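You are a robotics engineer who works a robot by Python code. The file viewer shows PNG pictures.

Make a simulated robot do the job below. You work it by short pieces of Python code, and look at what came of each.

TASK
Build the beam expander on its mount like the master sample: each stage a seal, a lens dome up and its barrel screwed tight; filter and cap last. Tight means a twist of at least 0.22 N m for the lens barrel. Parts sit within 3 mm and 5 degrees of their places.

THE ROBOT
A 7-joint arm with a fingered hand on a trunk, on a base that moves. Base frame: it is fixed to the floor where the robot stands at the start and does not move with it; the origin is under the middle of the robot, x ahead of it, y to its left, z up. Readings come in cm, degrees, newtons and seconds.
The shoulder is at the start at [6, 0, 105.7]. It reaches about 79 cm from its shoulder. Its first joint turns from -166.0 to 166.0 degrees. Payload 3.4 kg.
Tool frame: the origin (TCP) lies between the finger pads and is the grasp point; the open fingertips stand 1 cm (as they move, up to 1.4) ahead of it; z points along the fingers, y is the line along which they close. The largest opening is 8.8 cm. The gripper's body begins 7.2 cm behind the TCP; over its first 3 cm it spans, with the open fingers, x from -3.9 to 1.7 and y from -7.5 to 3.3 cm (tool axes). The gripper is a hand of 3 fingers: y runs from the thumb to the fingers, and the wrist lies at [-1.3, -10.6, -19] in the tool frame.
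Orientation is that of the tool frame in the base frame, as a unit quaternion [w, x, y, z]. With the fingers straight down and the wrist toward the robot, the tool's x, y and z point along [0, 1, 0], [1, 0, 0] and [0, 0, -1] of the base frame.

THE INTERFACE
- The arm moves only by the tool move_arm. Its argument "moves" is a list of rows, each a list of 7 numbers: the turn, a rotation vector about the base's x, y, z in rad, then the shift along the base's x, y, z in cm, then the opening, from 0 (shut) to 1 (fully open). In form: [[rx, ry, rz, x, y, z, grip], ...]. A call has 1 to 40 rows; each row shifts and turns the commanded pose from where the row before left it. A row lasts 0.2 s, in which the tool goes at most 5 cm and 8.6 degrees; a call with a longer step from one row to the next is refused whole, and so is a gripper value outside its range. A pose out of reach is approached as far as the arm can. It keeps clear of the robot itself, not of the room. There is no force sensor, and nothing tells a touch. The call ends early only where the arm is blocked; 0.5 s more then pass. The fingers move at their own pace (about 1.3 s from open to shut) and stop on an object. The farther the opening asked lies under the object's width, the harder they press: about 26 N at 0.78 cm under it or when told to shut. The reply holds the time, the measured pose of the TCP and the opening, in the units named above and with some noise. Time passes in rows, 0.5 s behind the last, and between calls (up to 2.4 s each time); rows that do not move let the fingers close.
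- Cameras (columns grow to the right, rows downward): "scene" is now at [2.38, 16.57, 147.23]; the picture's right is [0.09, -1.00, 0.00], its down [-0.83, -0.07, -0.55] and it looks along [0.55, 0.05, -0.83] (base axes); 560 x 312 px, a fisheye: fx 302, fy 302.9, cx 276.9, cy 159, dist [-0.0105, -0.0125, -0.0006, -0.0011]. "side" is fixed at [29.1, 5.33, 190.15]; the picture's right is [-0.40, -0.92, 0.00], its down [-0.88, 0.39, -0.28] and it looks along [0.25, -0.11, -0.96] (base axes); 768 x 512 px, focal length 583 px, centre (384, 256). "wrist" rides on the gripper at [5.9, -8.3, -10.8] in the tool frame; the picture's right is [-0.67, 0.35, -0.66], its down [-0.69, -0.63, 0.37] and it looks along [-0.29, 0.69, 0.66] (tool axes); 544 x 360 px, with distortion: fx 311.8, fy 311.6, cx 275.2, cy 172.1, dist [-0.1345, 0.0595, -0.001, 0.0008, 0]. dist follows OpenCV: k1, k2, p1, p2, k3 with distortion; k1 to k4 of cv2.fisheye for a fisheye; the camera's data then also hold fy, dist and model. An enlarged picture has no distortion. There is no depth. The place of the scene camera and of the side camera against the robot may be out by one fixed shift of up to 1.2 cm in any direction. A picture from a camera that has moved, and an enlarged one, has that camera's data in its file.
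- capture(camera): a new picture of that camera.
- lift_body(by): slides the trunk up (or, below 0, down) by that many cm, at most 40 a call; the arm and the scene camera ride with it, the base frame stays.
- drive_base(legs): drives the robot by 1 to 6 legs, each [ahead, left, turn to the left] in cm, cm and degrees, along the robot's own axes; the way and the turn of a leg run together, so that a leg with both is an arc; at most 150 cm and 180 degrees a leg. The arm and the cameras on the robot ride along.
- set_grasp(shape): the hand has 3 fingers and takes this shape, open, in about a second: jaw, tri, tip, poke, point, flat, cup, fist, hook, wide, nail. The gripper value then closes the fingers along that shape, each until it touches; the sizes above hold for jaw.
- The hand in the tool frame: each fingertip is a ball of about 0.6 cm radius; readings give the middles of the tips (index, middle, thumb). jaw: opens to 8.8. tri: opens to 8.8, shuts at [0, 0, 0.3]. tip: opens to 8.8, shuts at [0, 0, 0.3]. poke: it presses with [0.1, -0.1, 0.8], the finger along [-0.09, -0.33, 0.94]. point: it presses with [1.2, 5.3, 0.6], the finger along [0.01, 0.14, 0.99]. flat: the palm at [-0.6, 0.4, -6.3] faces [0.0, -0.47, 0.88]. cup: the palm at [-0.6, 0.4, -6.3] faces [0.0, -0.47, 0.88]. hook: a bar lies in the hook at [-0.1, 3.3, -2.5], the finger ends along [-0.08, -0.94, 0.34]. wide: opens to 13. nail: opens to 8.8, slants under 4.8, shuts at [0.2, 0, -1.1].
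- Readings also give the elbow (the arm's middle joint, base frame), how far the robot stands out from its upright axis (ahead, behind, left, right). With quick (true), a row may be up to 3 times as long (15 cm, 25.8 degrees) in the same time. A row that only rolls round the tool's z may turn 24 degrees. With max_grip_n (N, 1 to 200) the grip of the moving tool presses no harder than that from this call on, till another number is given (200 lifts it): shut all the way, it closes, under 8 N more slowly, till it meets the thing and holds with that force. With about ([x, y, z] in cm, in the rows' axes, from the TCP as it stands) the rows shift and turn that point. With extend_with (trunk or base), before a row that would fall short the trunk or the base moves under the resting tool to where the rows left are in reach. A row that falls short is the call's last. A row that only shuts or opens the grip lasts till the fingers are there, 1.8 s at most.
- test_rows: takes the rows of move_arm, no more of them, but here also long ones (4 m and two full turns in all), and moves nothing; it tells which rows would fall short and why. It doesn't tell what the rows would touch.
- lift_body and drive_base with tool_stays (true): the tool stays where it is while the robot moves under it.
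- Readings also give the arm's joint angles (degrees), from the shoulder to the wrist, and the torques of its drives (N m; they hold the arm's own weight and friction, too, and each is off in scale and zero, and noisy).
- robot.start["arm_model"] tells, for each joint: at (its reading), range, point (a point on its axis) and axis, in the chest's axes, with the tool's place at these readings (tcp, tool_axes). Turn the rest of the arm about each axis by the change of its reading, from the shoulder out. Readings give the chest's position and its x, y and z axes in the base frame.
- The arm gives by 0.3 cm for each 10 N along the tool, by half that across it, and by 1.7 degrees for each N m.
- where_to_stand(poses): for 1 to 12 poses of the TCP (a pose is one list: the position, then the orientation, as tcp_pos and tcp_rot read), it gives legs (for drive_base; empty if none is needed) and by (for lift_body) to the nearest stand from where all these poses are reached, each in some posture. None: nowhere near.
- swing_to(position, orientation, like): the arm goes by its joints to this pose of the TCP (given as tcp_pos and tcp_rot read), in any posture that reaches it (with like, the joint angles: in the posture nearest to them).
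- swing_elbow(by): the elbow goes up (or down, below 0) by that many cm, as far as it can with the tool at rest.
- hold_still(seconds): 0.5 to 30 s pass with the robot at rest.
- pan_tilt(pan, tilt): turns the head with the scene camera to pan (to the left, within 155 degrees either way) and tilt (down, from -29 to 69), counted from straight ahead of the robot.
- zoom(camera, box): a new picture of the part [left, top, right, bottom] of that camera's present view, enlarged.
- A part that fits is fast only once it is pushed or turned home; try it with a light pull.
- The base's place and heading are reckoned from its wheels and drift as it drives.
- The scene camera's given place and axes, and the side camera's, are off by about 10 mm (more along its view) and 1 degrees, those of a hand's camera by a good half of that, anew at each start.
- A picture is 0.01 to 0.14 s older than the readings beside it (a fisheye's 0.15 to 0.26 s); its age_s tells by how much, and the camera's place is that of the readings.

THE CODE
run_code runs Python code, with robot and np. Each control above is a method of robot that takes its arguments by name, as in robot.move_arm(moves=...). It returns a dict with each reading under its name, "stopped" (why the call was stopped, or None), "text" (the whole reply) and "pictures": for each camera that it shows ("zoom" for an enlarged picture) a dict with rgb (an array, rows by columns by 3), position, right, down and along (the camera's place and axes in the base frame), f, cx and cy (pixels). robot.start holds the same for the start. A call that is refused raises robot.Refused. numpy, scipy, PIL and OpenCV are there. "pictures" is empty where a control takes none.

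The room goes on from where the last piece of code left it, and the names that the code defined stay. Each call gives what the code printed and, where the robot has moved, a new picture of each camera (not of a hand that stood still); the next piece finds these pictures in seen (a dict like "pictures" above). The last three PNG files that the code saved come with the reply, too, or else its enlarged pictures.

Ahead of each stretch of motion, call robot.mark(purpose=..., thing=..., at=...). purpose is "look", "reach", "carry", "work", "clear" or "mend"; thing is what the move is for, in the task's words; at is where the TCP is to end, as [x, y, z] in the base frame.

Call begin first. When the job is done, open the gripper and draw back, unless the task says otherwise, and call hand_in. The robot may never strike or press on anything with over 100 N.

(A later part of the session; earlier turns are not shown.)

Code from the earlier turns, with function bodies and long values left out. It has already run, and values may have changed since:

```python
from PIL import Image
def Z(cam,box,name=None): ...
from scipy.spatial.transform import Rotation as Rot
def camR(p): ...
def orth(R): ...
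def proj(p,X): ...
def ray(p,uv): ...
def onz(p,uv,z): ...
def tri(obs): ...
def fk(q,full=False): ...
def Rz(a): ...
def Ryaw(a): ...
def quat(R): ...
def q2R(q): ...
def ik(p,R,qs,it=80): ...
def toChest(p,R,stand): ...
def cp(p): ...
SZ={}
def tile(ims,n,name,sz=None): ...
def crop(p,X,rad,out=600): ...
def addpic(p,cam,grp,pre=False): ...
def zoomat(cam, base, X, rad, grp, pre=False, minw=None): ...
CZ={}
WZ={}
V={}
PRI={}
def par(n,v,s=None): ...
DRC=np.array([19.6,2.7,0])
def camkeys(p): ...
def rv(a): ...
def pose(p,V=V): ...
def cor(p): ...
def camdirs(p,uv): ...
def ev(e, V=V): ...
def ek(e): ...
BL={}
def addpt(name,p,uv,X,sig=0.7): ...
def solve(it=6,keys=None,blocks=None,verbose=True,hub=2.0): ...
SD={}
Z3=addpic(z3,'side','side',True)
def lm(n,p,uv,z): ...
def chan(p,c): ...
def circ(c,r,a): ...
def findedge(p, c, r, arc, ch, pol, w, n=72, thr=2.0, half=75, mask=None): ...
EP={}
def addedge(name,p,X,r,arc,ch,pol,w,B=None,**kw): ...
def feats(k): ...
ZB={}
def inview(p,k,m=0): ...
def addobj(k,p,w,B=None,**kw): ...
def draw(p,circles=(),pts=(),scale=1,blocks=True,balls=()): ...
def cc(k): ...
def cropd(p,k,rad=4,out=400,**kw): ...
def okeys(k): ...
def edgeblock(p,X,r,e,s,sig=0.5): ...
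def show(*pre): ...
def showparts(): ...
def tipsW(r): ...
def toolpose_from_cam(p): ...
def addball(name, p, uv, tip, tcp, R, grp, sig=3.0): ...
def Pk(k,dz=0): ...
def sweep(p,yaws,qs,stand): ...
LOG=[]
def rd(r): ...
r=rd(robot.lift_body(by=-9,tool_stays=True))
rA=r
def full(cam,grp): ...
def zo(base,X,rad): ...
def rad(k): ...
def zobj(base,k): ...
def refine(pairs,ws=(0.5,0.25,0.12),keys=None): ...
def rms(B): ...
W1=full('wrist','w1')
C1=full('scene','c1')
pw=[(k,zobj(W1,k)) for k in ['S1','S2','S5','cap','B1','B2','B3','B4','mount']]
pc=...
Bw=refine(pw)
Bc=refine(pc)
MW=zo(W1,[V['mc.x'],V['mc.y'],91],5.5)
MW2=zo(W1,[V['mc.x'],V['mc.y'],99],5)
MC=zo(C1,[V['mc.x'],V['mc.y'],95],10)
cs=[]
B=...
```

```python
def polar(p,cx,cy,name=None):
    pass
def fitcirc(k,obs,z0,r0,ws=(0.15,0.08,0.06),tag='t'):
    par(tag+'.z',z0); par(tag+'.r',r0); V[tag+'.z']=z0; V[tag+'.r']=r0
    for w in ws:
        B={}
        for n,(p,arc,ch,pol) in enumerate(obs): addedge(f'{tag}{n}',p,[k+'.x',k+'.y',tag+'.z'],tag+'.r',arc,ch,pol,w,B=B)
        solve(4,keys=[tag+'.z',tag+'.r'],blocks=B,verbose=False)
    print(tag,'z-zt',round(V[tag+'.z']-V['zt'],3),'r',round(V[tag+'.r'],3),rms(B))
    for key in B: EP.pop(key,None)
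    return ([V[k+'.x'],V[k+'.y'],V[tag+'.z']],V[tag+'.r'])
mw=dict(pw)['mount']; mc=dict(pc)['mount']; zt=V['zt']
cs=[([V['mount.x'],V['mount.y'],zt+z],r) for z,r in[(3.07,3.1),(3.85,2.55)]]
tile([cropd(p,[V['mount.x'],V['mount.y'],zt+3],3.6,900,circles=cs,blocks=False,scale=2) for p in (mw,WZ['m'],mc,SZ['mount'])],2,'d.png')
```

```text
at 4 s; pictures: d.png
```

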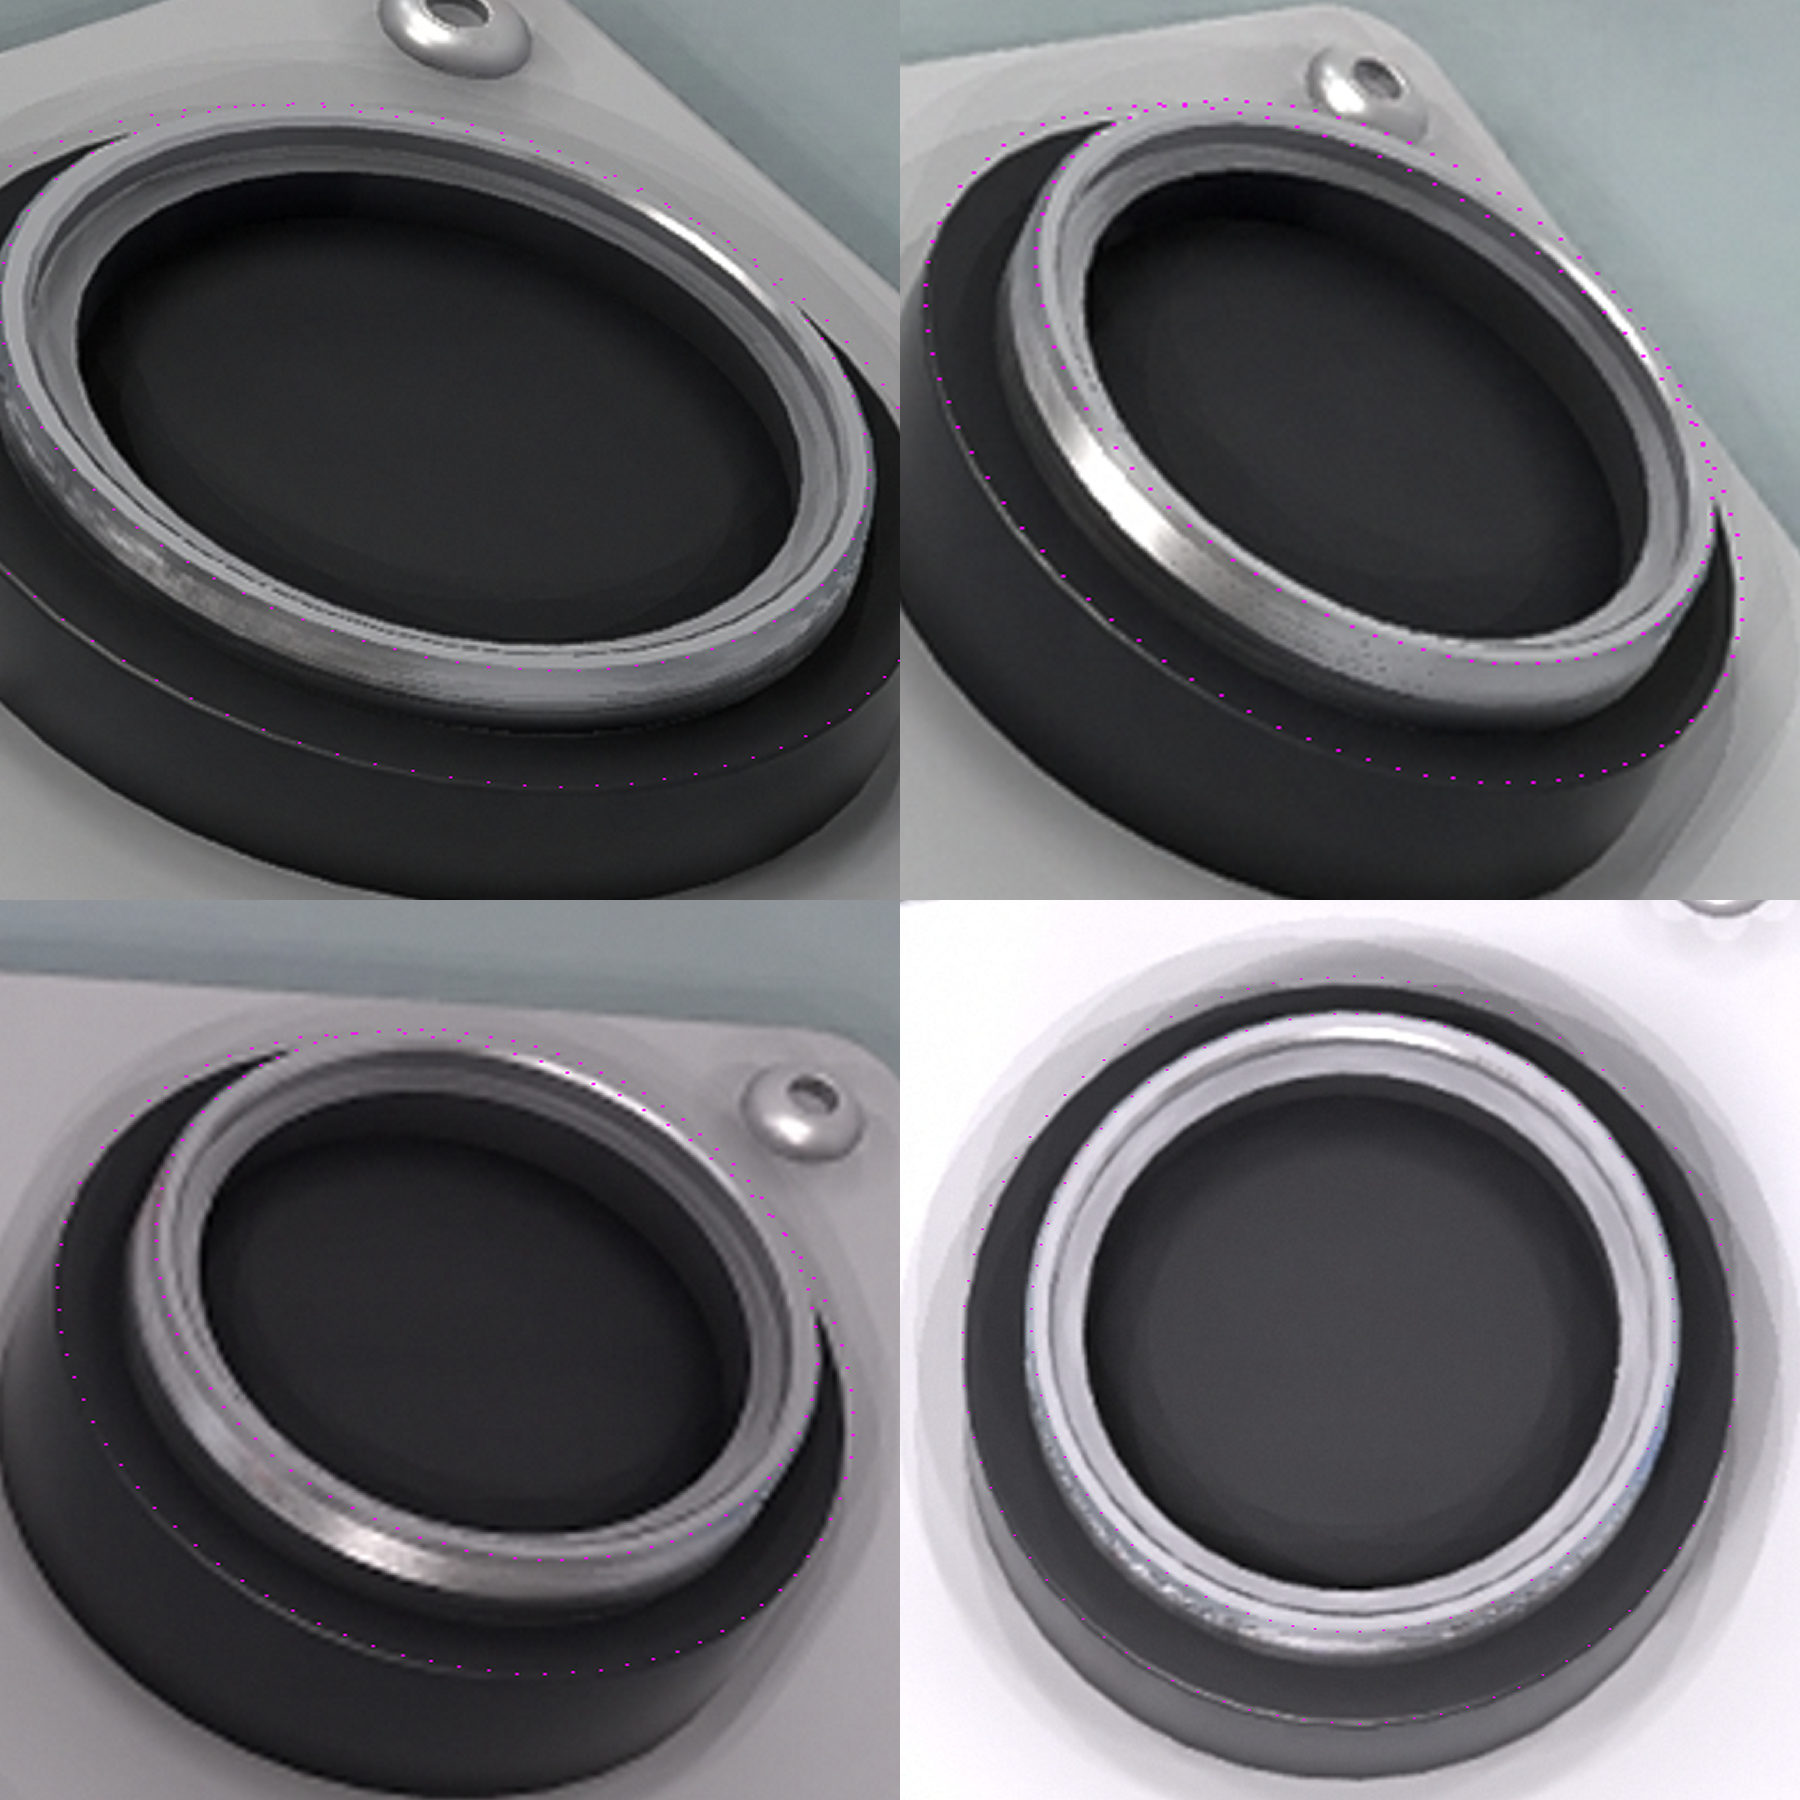

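```python
par('mount.hs',3.55); par('mount.rb',2.13); par('mount.hb',3.0); par('mount.ht',3.8)
def mountedges(p,w,B=None):
    X=['mount.x','mount.y']
    return [addedge('mount:on',p,X+['mount.z0'],'mount.r','near','lum',1,w,B=B),
            addedge('mount:bore',p,X+[['zt','mount.hs']],'mount.rb','all' if p['cam']=='side' else 'far','lum',1,w,B=B,half=100)]
for w in (0.15,0.08):
    B={}
    for p in (mw,WZ['m'],mc,SZ['mount'],CZ['c']): mountedges(p,w,B)
    addedge('mount:sh',SZ['mount'],['mount.x','mount.y',['zt','mount.hb']],'mount.r','far','lum',1,w,B=B)
    solve(4,keys=okeys('mount'),blocks=B)
BL.update(B); show('mount.'); print(rms(B))
zt=V['zt']
c1=fitcirc('mount',[(p,'near','lum',0) for p in (mw,WZ['m'],mc,SZ['mount'])],zt+3.0,3.1,tag='t1')
c2=fitcirc('mount',[(SZ['mount'],'far','lum',-1),(mw,'far','lum',1),(mc,'far','lum',1)],zt+3.8,2.53,ws=(0.06,0.04),tag='t2')
b1=[dict(pw)['B1'],dict(pc)['B1'],SZ['B1'],WZ['b']]
c3=fitcirc('B1',[(p,'far','lum',1) for p in b1[2:3]]+[(p,list(np.r_[100:125:2,235:260:2]),'lum',1) for p in b1[:2]],zt+1.8,2.95,tag='t3')
c4=fitcirc('B1',[(p,'far','lum',-1) for p in b1[2:3]]+[(p,'near','lum',1) for p in []],zt+2.6,2.23,ws=(0.06,),tag='t4')
cs=[([V['B1.x'],V['B1.y'],zt+z],r) for z,r in[(1.8,2.95),(2.6,2.24),(2.6,2.12),(2.38,1.83)]]
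cm=[([V['mount.x'],V['mount.y'],zt+z],r) for z,r in[(3.0,3.1),(3.8,2.54),(3.8,2.42)]]
tile([cropd(p,[V['mount.x'],V['mount.y'],zt+3],3.6,900,circles=cm,scale=2) for p in (mw,SZ['mount'])]+[cropd(p,[V['B1.x'],V['B1.y'],zt+2],3.4,900,circles=cs,blocks=False,scale=2) for p in (b1[0],b1[2])],2,'d.png')
```

```text
cost 20.5 iters 3 n 8
cost 6.6 iters 2 n 8
mount. {'x': (54.496, 0.004), 'y': (-7.906, 0.003), 'z0': (86.309, 0.012), 'r': (3.098, 0.006), 'hs': (3.575, 0.01), 'rb': (2.14, 0.003), 'hb': (2.857, 0.035), 'ht': (3.8, 1000.0)}
{'mount:on@58': 0.17, 'mount:bore@58': 0.11, 'mount:on@30': 0.1, 'mount:bore@30': 0.12, 'mount:on@78': 0.17, 'mount:bore@78': 0.09, 'mount:on@13': 0.24, 'mount:bore@13': 0.17, 'mount:on@24': 0.15, 'mount:bore@24': 0.15, 'mount:sh@13': 0.19}
t1 z-zt 3.115 r 3.17 {'t10@58': 1.01, 't11@30': 0.51, 't12@78': 0.41, 't13@13': 0.9}
t2 z-zt 3.503 r 2.65 {'t20@13': 0.75, 't21@58': 0.62, 't22@78': 0.29}
t3 z-zt 1.771 r 2.94 {'t30@0': 0.16, 't31@54': 0.22, 't32@65': 0.09}
t4 z-zt 2.614 r 2.276 {'t40@0': 0.08}
at 4 s; pictures: d.png
```

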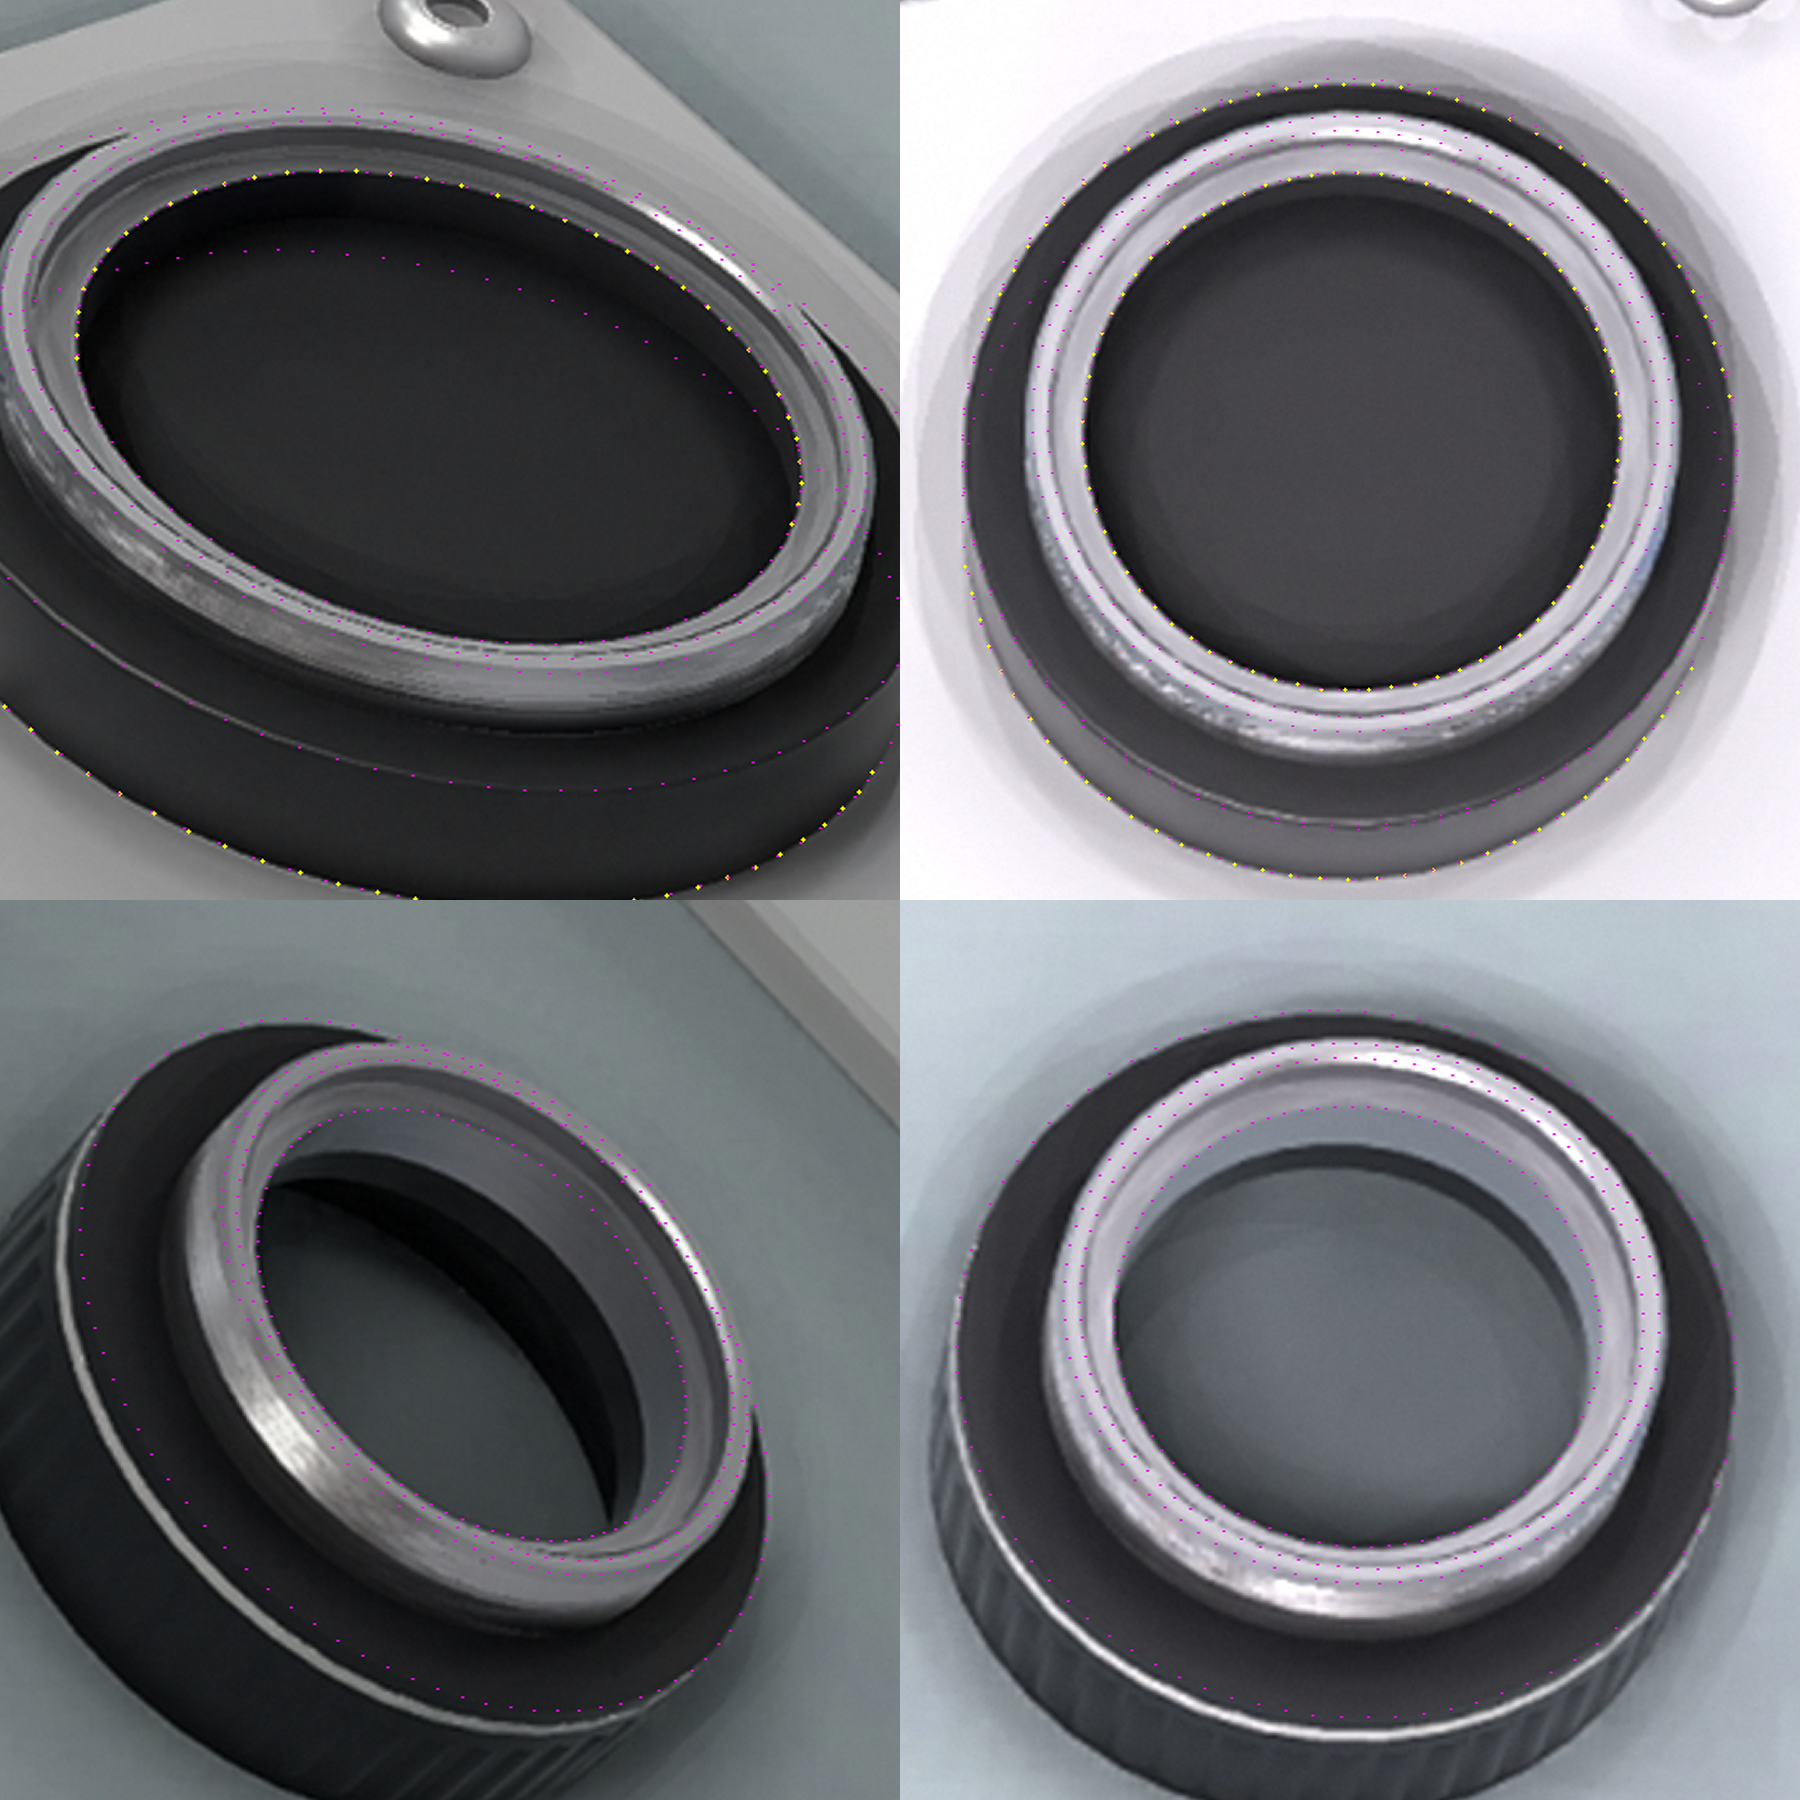

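```python
CMD={'p':np.array([38.05,-29.12,115.08]),'R':Ryaw(-12.4),'g':1.0,'yaw':-12.4}
def mkpath(wps,vmax=4.4,wmax=8.0,acc=1.6,rnd=6.0,start=None):
    # wps: list of (pos, yaw, grip); returns list of states
    st=start or CMD
    P_=[np.r_[st['p'],st['yaw'],st['g']]]+[np.r_[np.array(p,float),y,g] for p,y,g in wps]
    def L(d): return max(np.linalg.norm(d[:3]),abs(d[3])*vmax/wmax,1e-6)
    pts=[P_[0]]
    for i in range(1,len(P_)-1):
        a,b,c=P_[i-1],P_[i],P_[i+1]; la,lc=L(b-a),L(c-b)
        r=min(rnd,la*(0.5 if i>1 else 0.8),lc*(0.5 if i<len(P_)-2 else 0.8))
        p0=b+(a-b)*r/la; p1=b+(c-b)*r/lc
        for t in np.linspace(0,1,12): pts.append((1-t)**2*p0+2*t*(1-t)*b+t*t*p1)
    pts.append(P_[-1]); pts=np.array(pts)
    s=np.r_[0,np.cumsum([L(d) for d in np.diff(pts,axis=0)])]; Lt=s[-1]
    vm=min(vmax,np.sqrt(acc*Lt)); T=Lt/vm+vm/acc; N=max(1,int(np.ceil(T-1e-6))); out=[]
    for t in np.linspace(0,T,N+1)[1:]:
        ta=vm/acc
        x=0.5*acc*t*t if t<ta else (Lt-0.5*acc*(T-t)**2 if t>T-ta else vm*(t-ta/2))
        out.append(np.array([np.interp(x,s,pts[:,j]) for j in range(5)]))
    return out
def torows(path,start=None):
    st=start or CMD; prev=np.r_[st['p'],st['yaw']]; rows=[]
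    for x in path:
        d=x[:4]-prev; prev=x[:4]; rows.append([0,0,float(np.radians(d[3])),float(d[0]),float(d[1]),float(d[2]),float(np.clip(x[4],0,1))])
    return rows
LAST={}
def run(path,extra=None,quiet=False,**kw):
    rows=torows(path)
    if extra is not None:
        for r_ in rows: r_[:3]=[float(a+b/len(rows)) for a,b in zip(r_[:3],extra)]
    for i in range(0,len(rows),40):
        r=robot.move_arm(moves=rows[i:i+40],**kw); x=path[min(i+40,len(rows))-1]
        CMD.update(p=x[:3].copy(),yaw=x[3],g=x[4]); CMD['R']=Ryaw(x[3])
        LAST['r']=r; LOG.append({**{k:v for k,v in r.items() if k!='pictures'},'cmd':np.r_[CMD['p'],CMD['yaw'],CMD['g']]})
        if r['stopped']: print('STOPPED',r['text']); break
    if not quiet: rep(r)
    return r
def rep(r):
    R=q2R(r['tcp_rot']); e=Rot.from_matrix(R@CMD['R'].T).as_rotvec()
    s=f"t={r['time']} cmd={CMD['p'].round(2)} yaw={CMD['yaw']:.1f} d={(np.array(r['tcp_pos'])-CMD['p']).round(2)} drot={np.degrees(e).round(2)}"
    if 'wrist' in r['pictures']:
        t,Rc=toolpose_from_cam(r['pictures']['wrist']); s+=f" dcam={(t-CMD['p']).round(2)} {np.degrees(Rot.from_matrix(Rc@CMD['R'].T).as_rotvec()).round(2)}"
    print(s); print('   w',r['gripper_width'],'tips',r['fingertips'],'q',r['joint angles'],'tau',r['joint torques'],'elbow',r['elbow'],'chest',r['chest position'][2])
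def go(wps,test=True,**kw):
    pk={k:kw.pop(k) for k in('vmax','wmax','acc','rnd') if k in kw}
    path=mkpath(wps,**pk)
    if test:
        t=robot.test_rows(moves=torows(path)[:40])['text']
        if not t.startswith('every row is in reach'): print(t); raise RuntimeError('not in reach')
    return run(path,**kw)
def mark(pu,th,at): robot.mark(purpose=pu,thing=th,at=[round(float(x),2) for x in at])
s1=Pk('S1'); print(s1)
mark('reach','first seal',s1+[0,0,0.9])
r=go([((63,-35,112),-48,0.9),((s1[0],s1[1],s1[2]+12),-60,0.84),(s1+[0,0,4.5],-60,0.82)],rnd=8)
```

```text
[ 67.73912053 -42.47972049  85.1192911 ]
t=7.2 cmd=[ 67.74 -42.48  89.62] yaw=-60.0 d=[ 0.  -0.  -0.1] drot=[-0.05 -0.25 -0.09]
   w 7.34 tips [[0.52, 4.23, 0.27], [-0.94, 4.29, 0.35], [0.03, -4.29, 0.24]] q [10.7, 53.6, -43.6, 55.3, 32.6, 44.7, 2.8] tau [0.08, -13.05, -3.21, -4.33, 0.05, -0.43, 0.04] elbow [43.15, -8.57, 109.98] chest 96.58
at 7 s; pictures: scene, wrist, side
```

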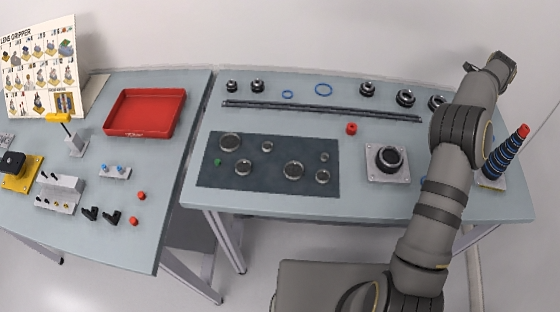

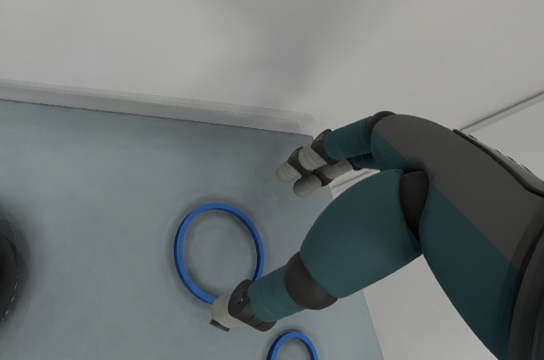

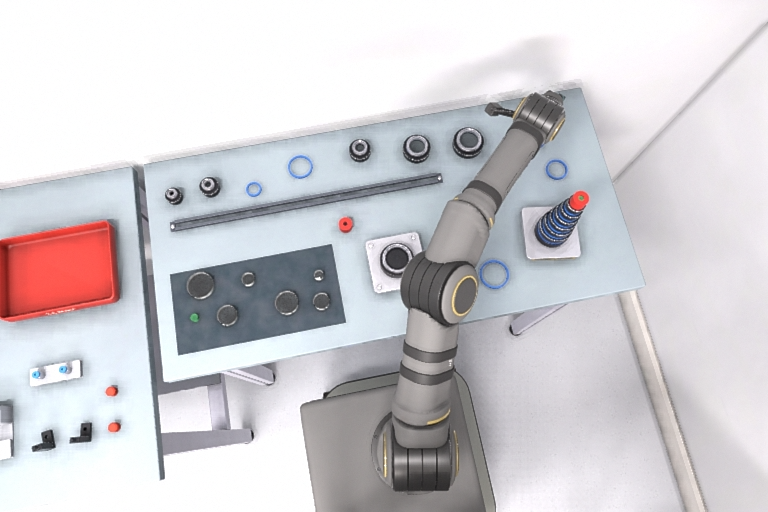

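```python
GN=[2]
def look(cams=('wrist',)):
    g=GN[0]; GN[0]+=1; out=[]
    for c in cams:
        p=full(c,c[0]+str(g) if c!='side' else 'side'); p['cmd']=dict(CMD); p['rd']={k:v for k,v in LAST['r'].items() if k!='pictures'}; out.append(p)
        if c=='wrist':
            t,Rc=toolpose_from_cam(p); print('cam-implied tool - cmd',(t-CMD['p']).round(3),np.degrees(Rot.from_matrix(Rc@CMD['R'].T).as_rotvec()).round(2))
    return out if len(out)>1 else out[0]
W2=look()
pw=[(k,zobj(W2,k)) for k in ['S1','S4']]
print('before',Pk('S1'))
Bw=refine(pw); solve(6); show('wrist.','z','w2.'); print(rms(Bw)); print(Pk('S1'))
tw,Rw=toolpose_from_cam(W2); ft=LAST['r']['fingertips']
def tipsview(W,ft):
    q=dict(W); tw,Rw=toolpose_from_cam(W); g=W['grp']; out=[]
    # tips in the world, carried by the same small pose correction as the camera
    D=rv([V[f'{g}.r{i}'] for i in range(3)]); q0_=dict(W); q0_['grp']='none'; c0,_=pose(q0_); c1,_=pose(W)
    return [c1+D@(tw+Rw@np.array(t)-c0) for t in ft]
T=tipsview(W2,ft); Ha=zo(W2,(T[0]+T[1])/2,1.8); Hb=zo(W2,T[2],1.3)
tile([draw(p,scale=1) for k,p in pw]+[draw(p,balls=[(t,0.6) for t in T]) for p in (Ha,Hb)],2,'d.png')
```

```text
cam-implied tool - cmd [0.098 0.02  0.07 ] [ 0.08 -0.34 -0.15]
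before [ 67.73912053 -42.47972049  85.1192911 ]
cost 481.2 iters 3 n 166
wrist. {'t0': (0.052, 0.039), 'r0': (0.385, 0.122), 't1': (0.052, 0.056), 'r1': (-0.181, 0.092), 't2': (-0.465, 0.089), 'r2': (-0.243, 0.118)}
z {'t': (85.186, 0.083), 's': (86.602, 0.087), 'mc': (103.22, 0.107), 'r': (85.571, 0.107)}
w2. {'t0': (0.017, 0.056), 'r0': (0.014, 0.092), 't1': (-0.009, 0.057), 'r1': (0.01, 0.088), 't2': (0.022, 0.049), 'r2': (0.057, 0.084)}
{'S1:of@83': 0.28, 'S1:on@83': 0.78, 'S1:if@83': 0.68, 'S1:in@83': 0.46, 'S4:of@84': 0.29, 'S4:on@84': 0.58, 'S4:if@84': 0.43, 'S4:in@84': 0.55}
[ 67.63982952 -42.43813653  85.18601106]
at 7 s; pictures: d.png
```

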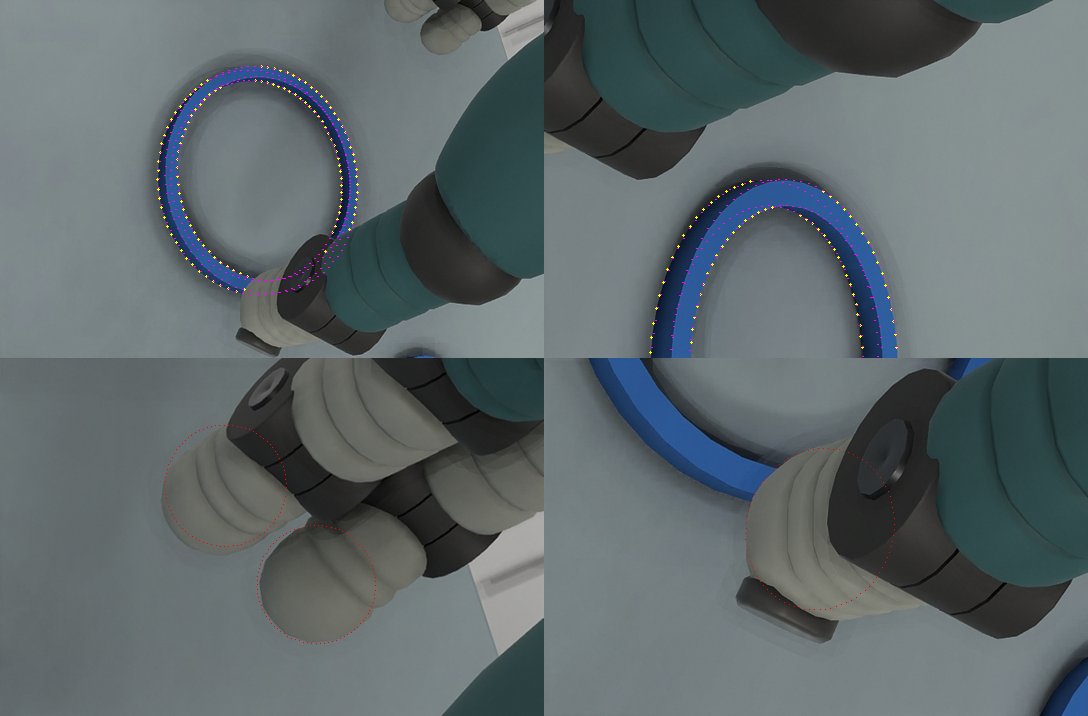

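```python
def gpos(k,yaw,dz,ox=-0.1,oy=0.0):
    R=Ryaw(yaw); return Pk(k,dz)-R@np.array([ox,oy,0])
def grip(g,n=None,quiet=False):
    kw={} if n is None else {'max_grip_n':n}
    return run([np.r_[CMD['p'],CMD['yaw'],g]],quiet=quiet,**kw)
p=gpos('S1',-60,0.9)-[0.08,0.02,0]
r=go([(p,-60,0.78)],vmax=1.5,acc=0.6)
r=grip(0,5)
W3=look(); pz=zo(W3,Pk('S1',0.4),4.5); tile([draw(pz,circles=cc('S1'),scale=2)],1,'d.png')
```

```text
t=8.5 cmd=[ 67.65 -42.41  86.09] yaw=-60.0 d=[ 0.   -0.08 -0.12] drot=[-0.05 -0.25 -0.09]
   w 6.56 tips [[0.48, 3.98, 0.27], [-1.0, 3.94, 0.31], [0.04, -4.12, 0.23]] q [9.3, 56.0, -44.4, 59.2, 36.4, 40.0, 0.5] tau [0.22, -12.24, -3.52, -4.46, 0.0, -0.41, 0.07] elbow [44.15, -8.14, 109.14] chest 96.6
t=9.7 cmd=[ 67.65 -42.41  86.09] yaw=-60.0 d=[ 0.06 -0.02  0.02] drot=[-0.16 -0.28 -0.09]
   w 4.89 tips [[0.49, 2.89, 0.23], [-0.96, 2.98, 0.32], [-0.04, -3.2, 0.23]] q [9.3, 56.0, -44.4, 59.1, 36.3, 40.1, 0.5] tau [-0.14, -11.16, -2.95, -3.46, -0.03, -0.13, 0.04] elbow [43.93, -8.4, 109.4] chest 96.61
cam-implied tool - cmd [ 0.096  0.035 -0.042] [ 0.07 -0.22 -0.11]
at 10 s; pictures: scene, wrist, side, d.png
```

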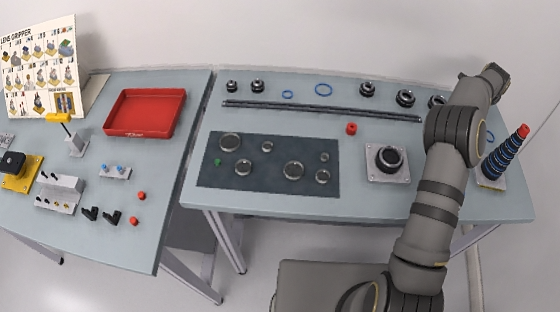

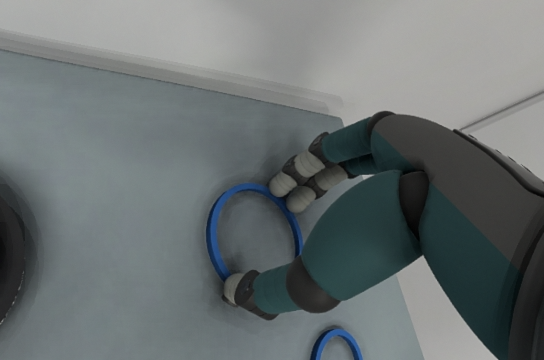

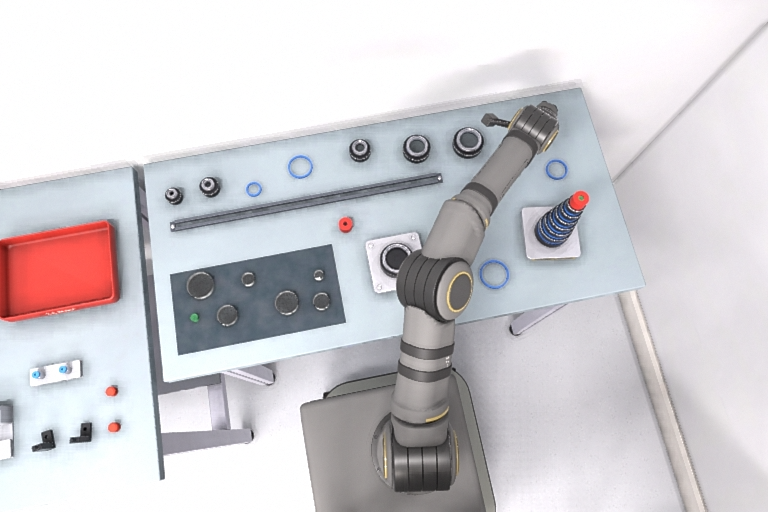

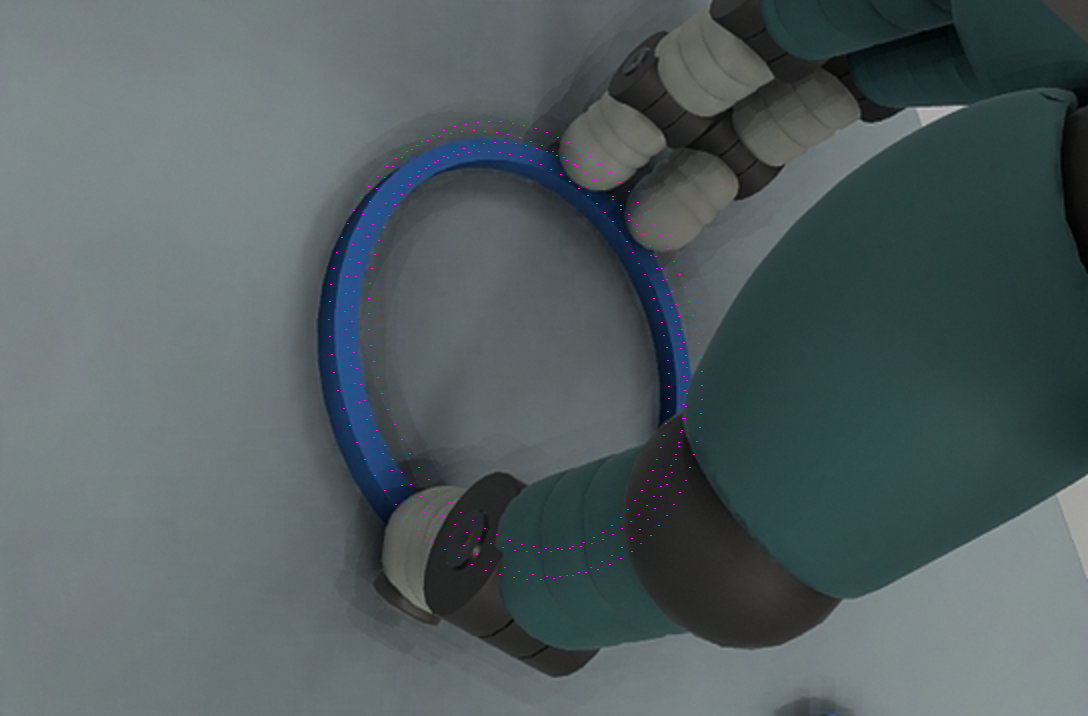

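```python
def fitfree(k,pics,X0,ws=(0.3,0.15,0.08),tag='H',fixz=False,masks=None,tilt=False):
    # fit the place (x,y,z of its underside) of part k, sizes known
    for n,v in zip('xyz',X0): V[f'{tag}.{n}']=float(v)
    for w in ws:
        B={}
        for p in pics:
            for n,X,r,arc,ch,pol in feats(k):
                zz=[f'{tag}.z']+[a for a in X[2] if a not in ZB[k]]
                addedge(f'{tag}:{n}',p,[f'{tag}.x',f'{tag}.y',zz],r,arc,ch,pol,w,B=B,mask=None if masks is None else masks.get(p['id']),half=80)
        solve(5,keys=[f'{tag}.{n}' for n in ('xy' if fixz else 'xyz')],blocks=B,verbose=False,hub=1.0)
    return np.array([V[f'{tag}.{n}'] for n in 'xyz']),B
def toolW(W):
    tw,Rw=toolpose_from_cam(W); g=W['grp']; D=rv([V[f'{g}.r{i}'] for i in range(3)]); q0_=dict(W); q0_['grp']='none'; c0,_=pose(q0_); c1,_=pose(W)
    return c1+D@(tw-c0),D@Rw
X,B=fitfree('S1',[pz],Pk('S1')); print(X,Pk('S1'),rms(B),[SD['H.'+n] for n in 'xyz'])
t,R=toolW(W3); print('in tool',R.T@(X-t))
p4=zobj(W3,'S4'); X4,B4=fitfree('S4',[p4],Pk('S4'),tag='G'); print(X4,Pk('S4'))
T=tipsview(W3,LAST['r']['fingertips']); print(np.array(T)-X)
Ha=zo(W3,(T[0]+T[1])/2,1.8); Hb=zo(W3,T[2],1.3)
tile([draw(pz),draw(p4)]+[draw(p,balls=[(t,0.6) for t in T]) for p in (Ha,Hb)],2,'d.png',(816,540))
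```

```text
[ 67.49598152 -42.35204674  84.97412141] [ 67.63982952 -42.43813653  85.18601106] {'H:of@88': 1.06, 'H:on@88': 0.36, 'H:if@88': 0.22, 'H:in@88': 0.5} [0.0060080205742403655, 0.016678435668696458, 0.020130351482968174]
in tool [-0.20719413 -0.14236915  1.06939749]
[ 59.4008964  -43.59489204  85.03191595] [ 59.44077289 -43.72229254  85.18601106]
[[ 2.11239222 -2.28254614  0.84481518]
 [ 0.90047872 -3.08306473  0.74923454]
 [-1.38200953  2.73323896  0.83731886]]
at 10 s; pictures: d.png
```

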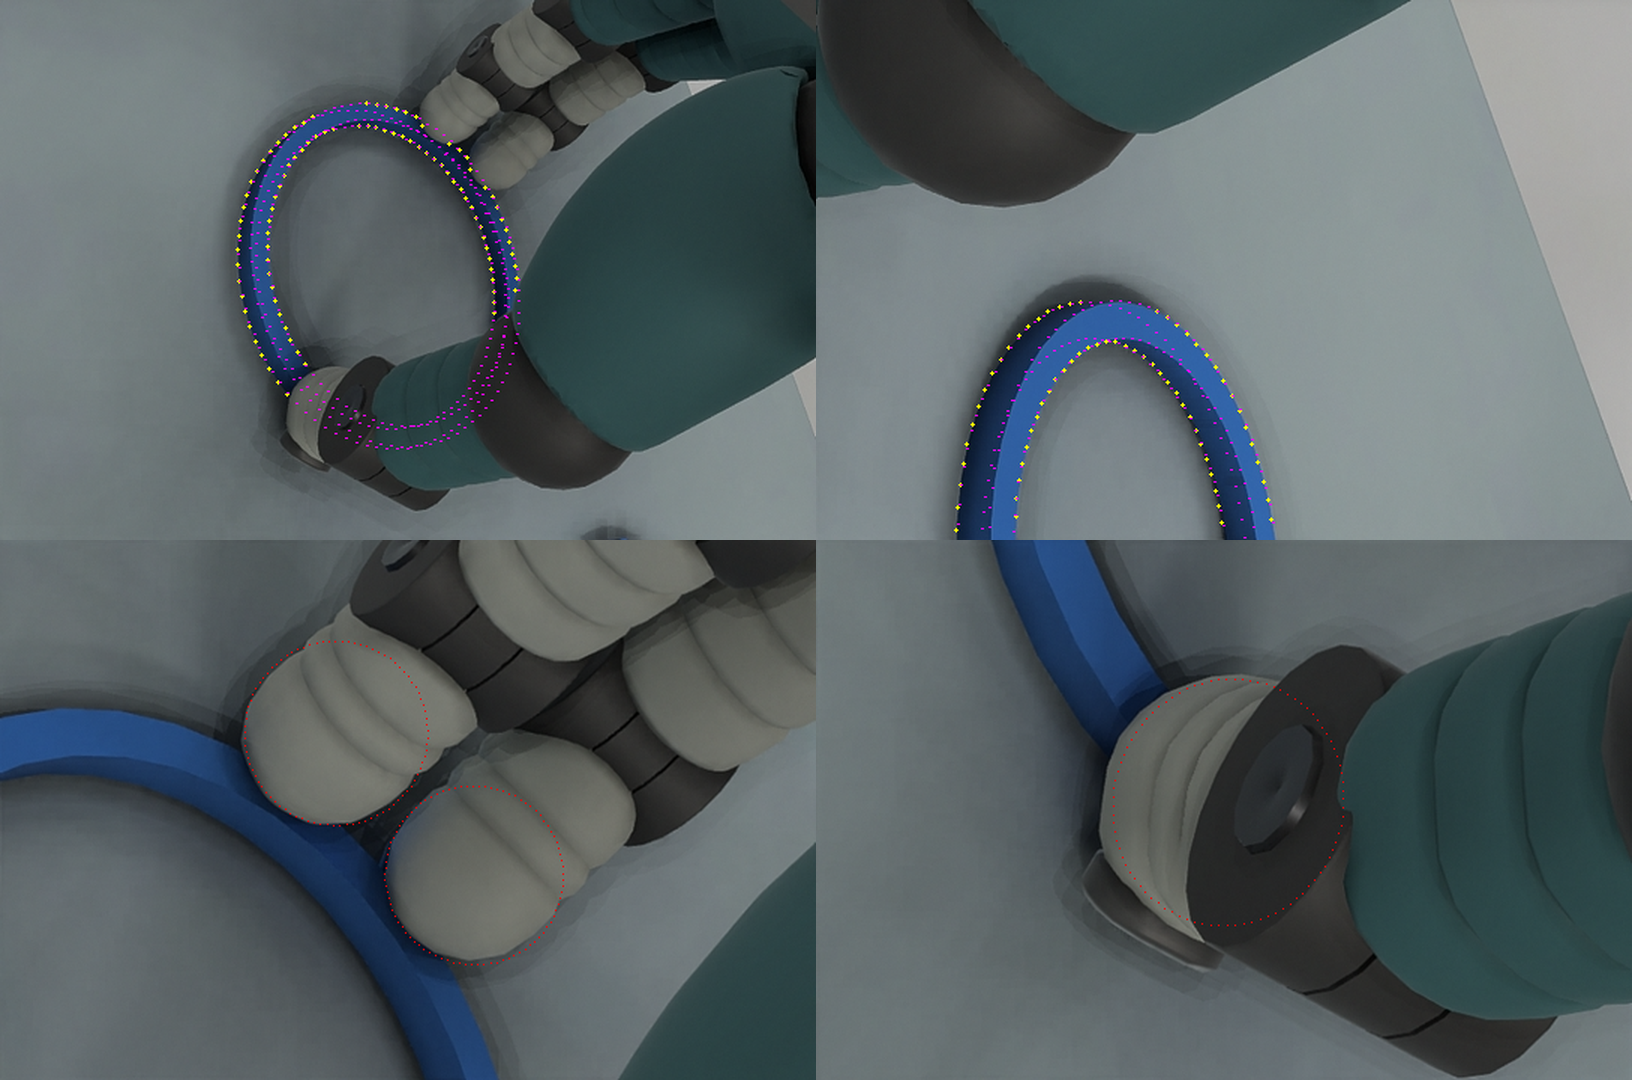

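```python
mark('mend','first seal',CMD['p']-[0,0,0.28])
r=grip(0.76)
r=go([(CMD['p']+[-0.1,0.05,-0.28],-60,0.76)],vmax=0.3,acc=0.3)
r=grip(0,5)
W4=look(); pz=zo(W4,Pk('S1',0.4),4.5)
X,B=fitfree('S1',[pz],X); print(X,rms(B))
t,R=toolW(W4); print('in tool',R.T@(X-t))
T=tipsview(W4,LAST['r']['fingertips']); print(np.array(T)-X, np.linalg.norm((np.array(T)-X)[:,:2],axis=1))
Ha=zo(W4,(T[0]+T[1])/2,1.8); Hb=zo(W4,T[2],1.3)
tile([draw(pz)]+[draw(p,balls=[(t,0.6) for t in T]) for p in (Ha,Hb)],3,'d.png')
```

```text
t=11.1 cmd=[ 67.65 -42.41  86.09] yaw=-60.0 d=[-0.05 -0.   -0.14] drot=[ 0.06 -0.22 -0.09]
   w 6.73 tips [[0.49, 3.9, 0.36], [-0.92, 3.94, 0.3], [-0.02, -4.44, 0.09]] q [9.4, 56.0, -44.4, 59.0, 36.3, 40.3, 0.5] tau [-0.28, -12.02, -3.03, -3.26, 0.1, -0.43, 0.02] elbow [43.92, -8.21, 109.03] chest 96.6
t=12.3 cmd=[ 67.55 -42.36  85.81] yaw=-60.0 d=[ 0.12 -0.03  0.27] drot=[ 0.28 -0.16  0.02]
   w 6.73 tips [[0.49, 3.9, 0.36], [-0.92, 3.94, 0.3], [0.08, -4.09, 0.22]] q [9.4, 55.9, -44.3, 59.1, 36.3, 40.4, 0.4] tau [0.2, -9.26, -2.1, -1.82, -0.08, -0.04, -0.06] elbow [44.13, -8.26, 109.33] chest 96.61
t=14.7 cmd=[ 67.55 -42.36  85.81] yaw=-60.0 d=[ 0.1  -0.05  0.27] drot=[ 0.17 -0.19  0.02]
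   w 4.2 tips [[0.49, 1.45, 0.3], [-0.92, 1.33, 0.32], [0.07, -4.26, 0.22]] q [9.4, 55.9, -44.3, 59.3, 36.3, 40.2, 0.4] tau [-0.13, -9.32, -2.16, -1.85, -0.03, -0.01, -0.04] elbow [44.13, -8.26, 109.33] chest 96.61
cam-implied tool - cmd [ 0.136 -0.057  0.395] [ 0.27 -0.1  -0.09]
[ 67.49598152 -42.35204674  84.97412141] {}
in tool [-0.13516679 -0.14405218  1.22640096]
[[ 1.33513229 -1.07441836  0.92363497]
 [ 0.05311466 -1.6733373   0.89859713]
 [-1.87616654  3.66531545  1.02050208]] [1.71375408 1.67418007 4.11758889]
at 15 s; pictures: scene, wrist, side, d.png
```

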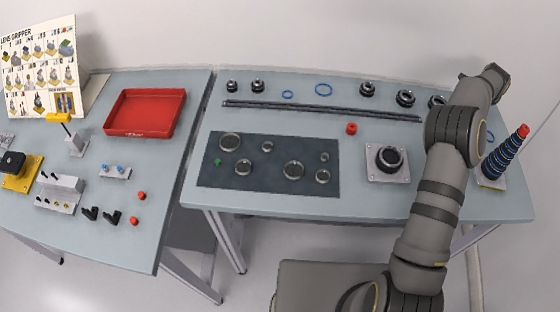

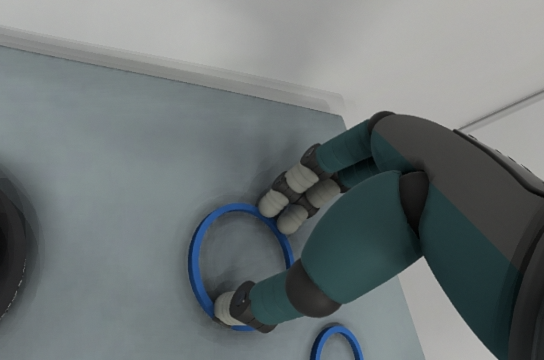

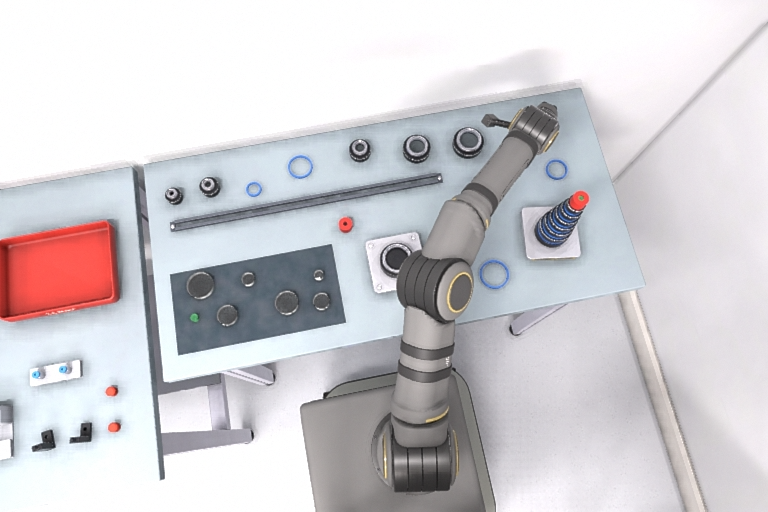

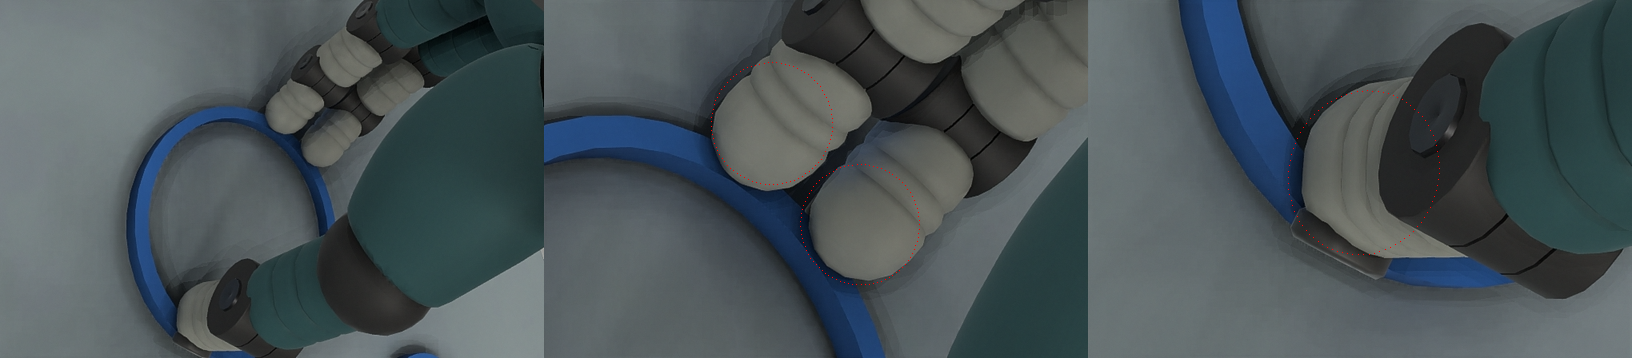

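```python
t,R=toolW(W4)
X,B=fitfree('S1',[pz],t+R@np.array([-0.1,-1.65,1.1]),ws=(0.5,0.3,0.15,0.08)); print(X,rms(B))
print('in tool',R.T@(X-t))
print(np.array(T)-X, np.linalg.norm((np.array(T)-X)[:,:2],axis=1))
p4=zobj(W4,'S4'); X4,B4=fitfree('S4',[p4],Pk('S4'),tag='G'); print(X4,Pk('S4'),'in tool',R.T@(X4-t))
Hb=zo(W4,T[2]+[0,0,-0.3],1.9)
rc=[(X+[0,0,z],r_) for z in(0,V['S.h']) for r_ in (V['S1.ro'],V['S1.ri'])]
def bright(im,g=1.6): return Image.fromarray(np.clip(np.array(im).astype(float)*g,0,255).astype(np.uint8))
tile([bright(draw(pz,scale=2)),bright(draw(Hb,circles=rc,balls=[(t,0.6) for t in T],scale=2))],1,'d.png')
```

```text
[ 66.67857141 -41.02855476  85.17581936] {'H:of@93': 0.89, 'H:on@93': 0.4, 'H:if@93': 0.23, 'H:in@93': 0.97}
in tool [-0.18304085 -1.69950414  1.0295516 ]
[[ 2.1525424  -2.39791034  0.72193701]
 [ 0.87052477 -2.99682929  0.69689917]
 [-1.05875643  2.34182347  0.81880412]] [3.22233034 3.12070491 2.57003936]
[ 59.48339567 -43.69867621  85.24378228] [ 59.44077289 -43.72229254  85.18601106] in tool [-7.75104457 -2.97284543  0.93658319]
at 15 s; pictures: d.png
```

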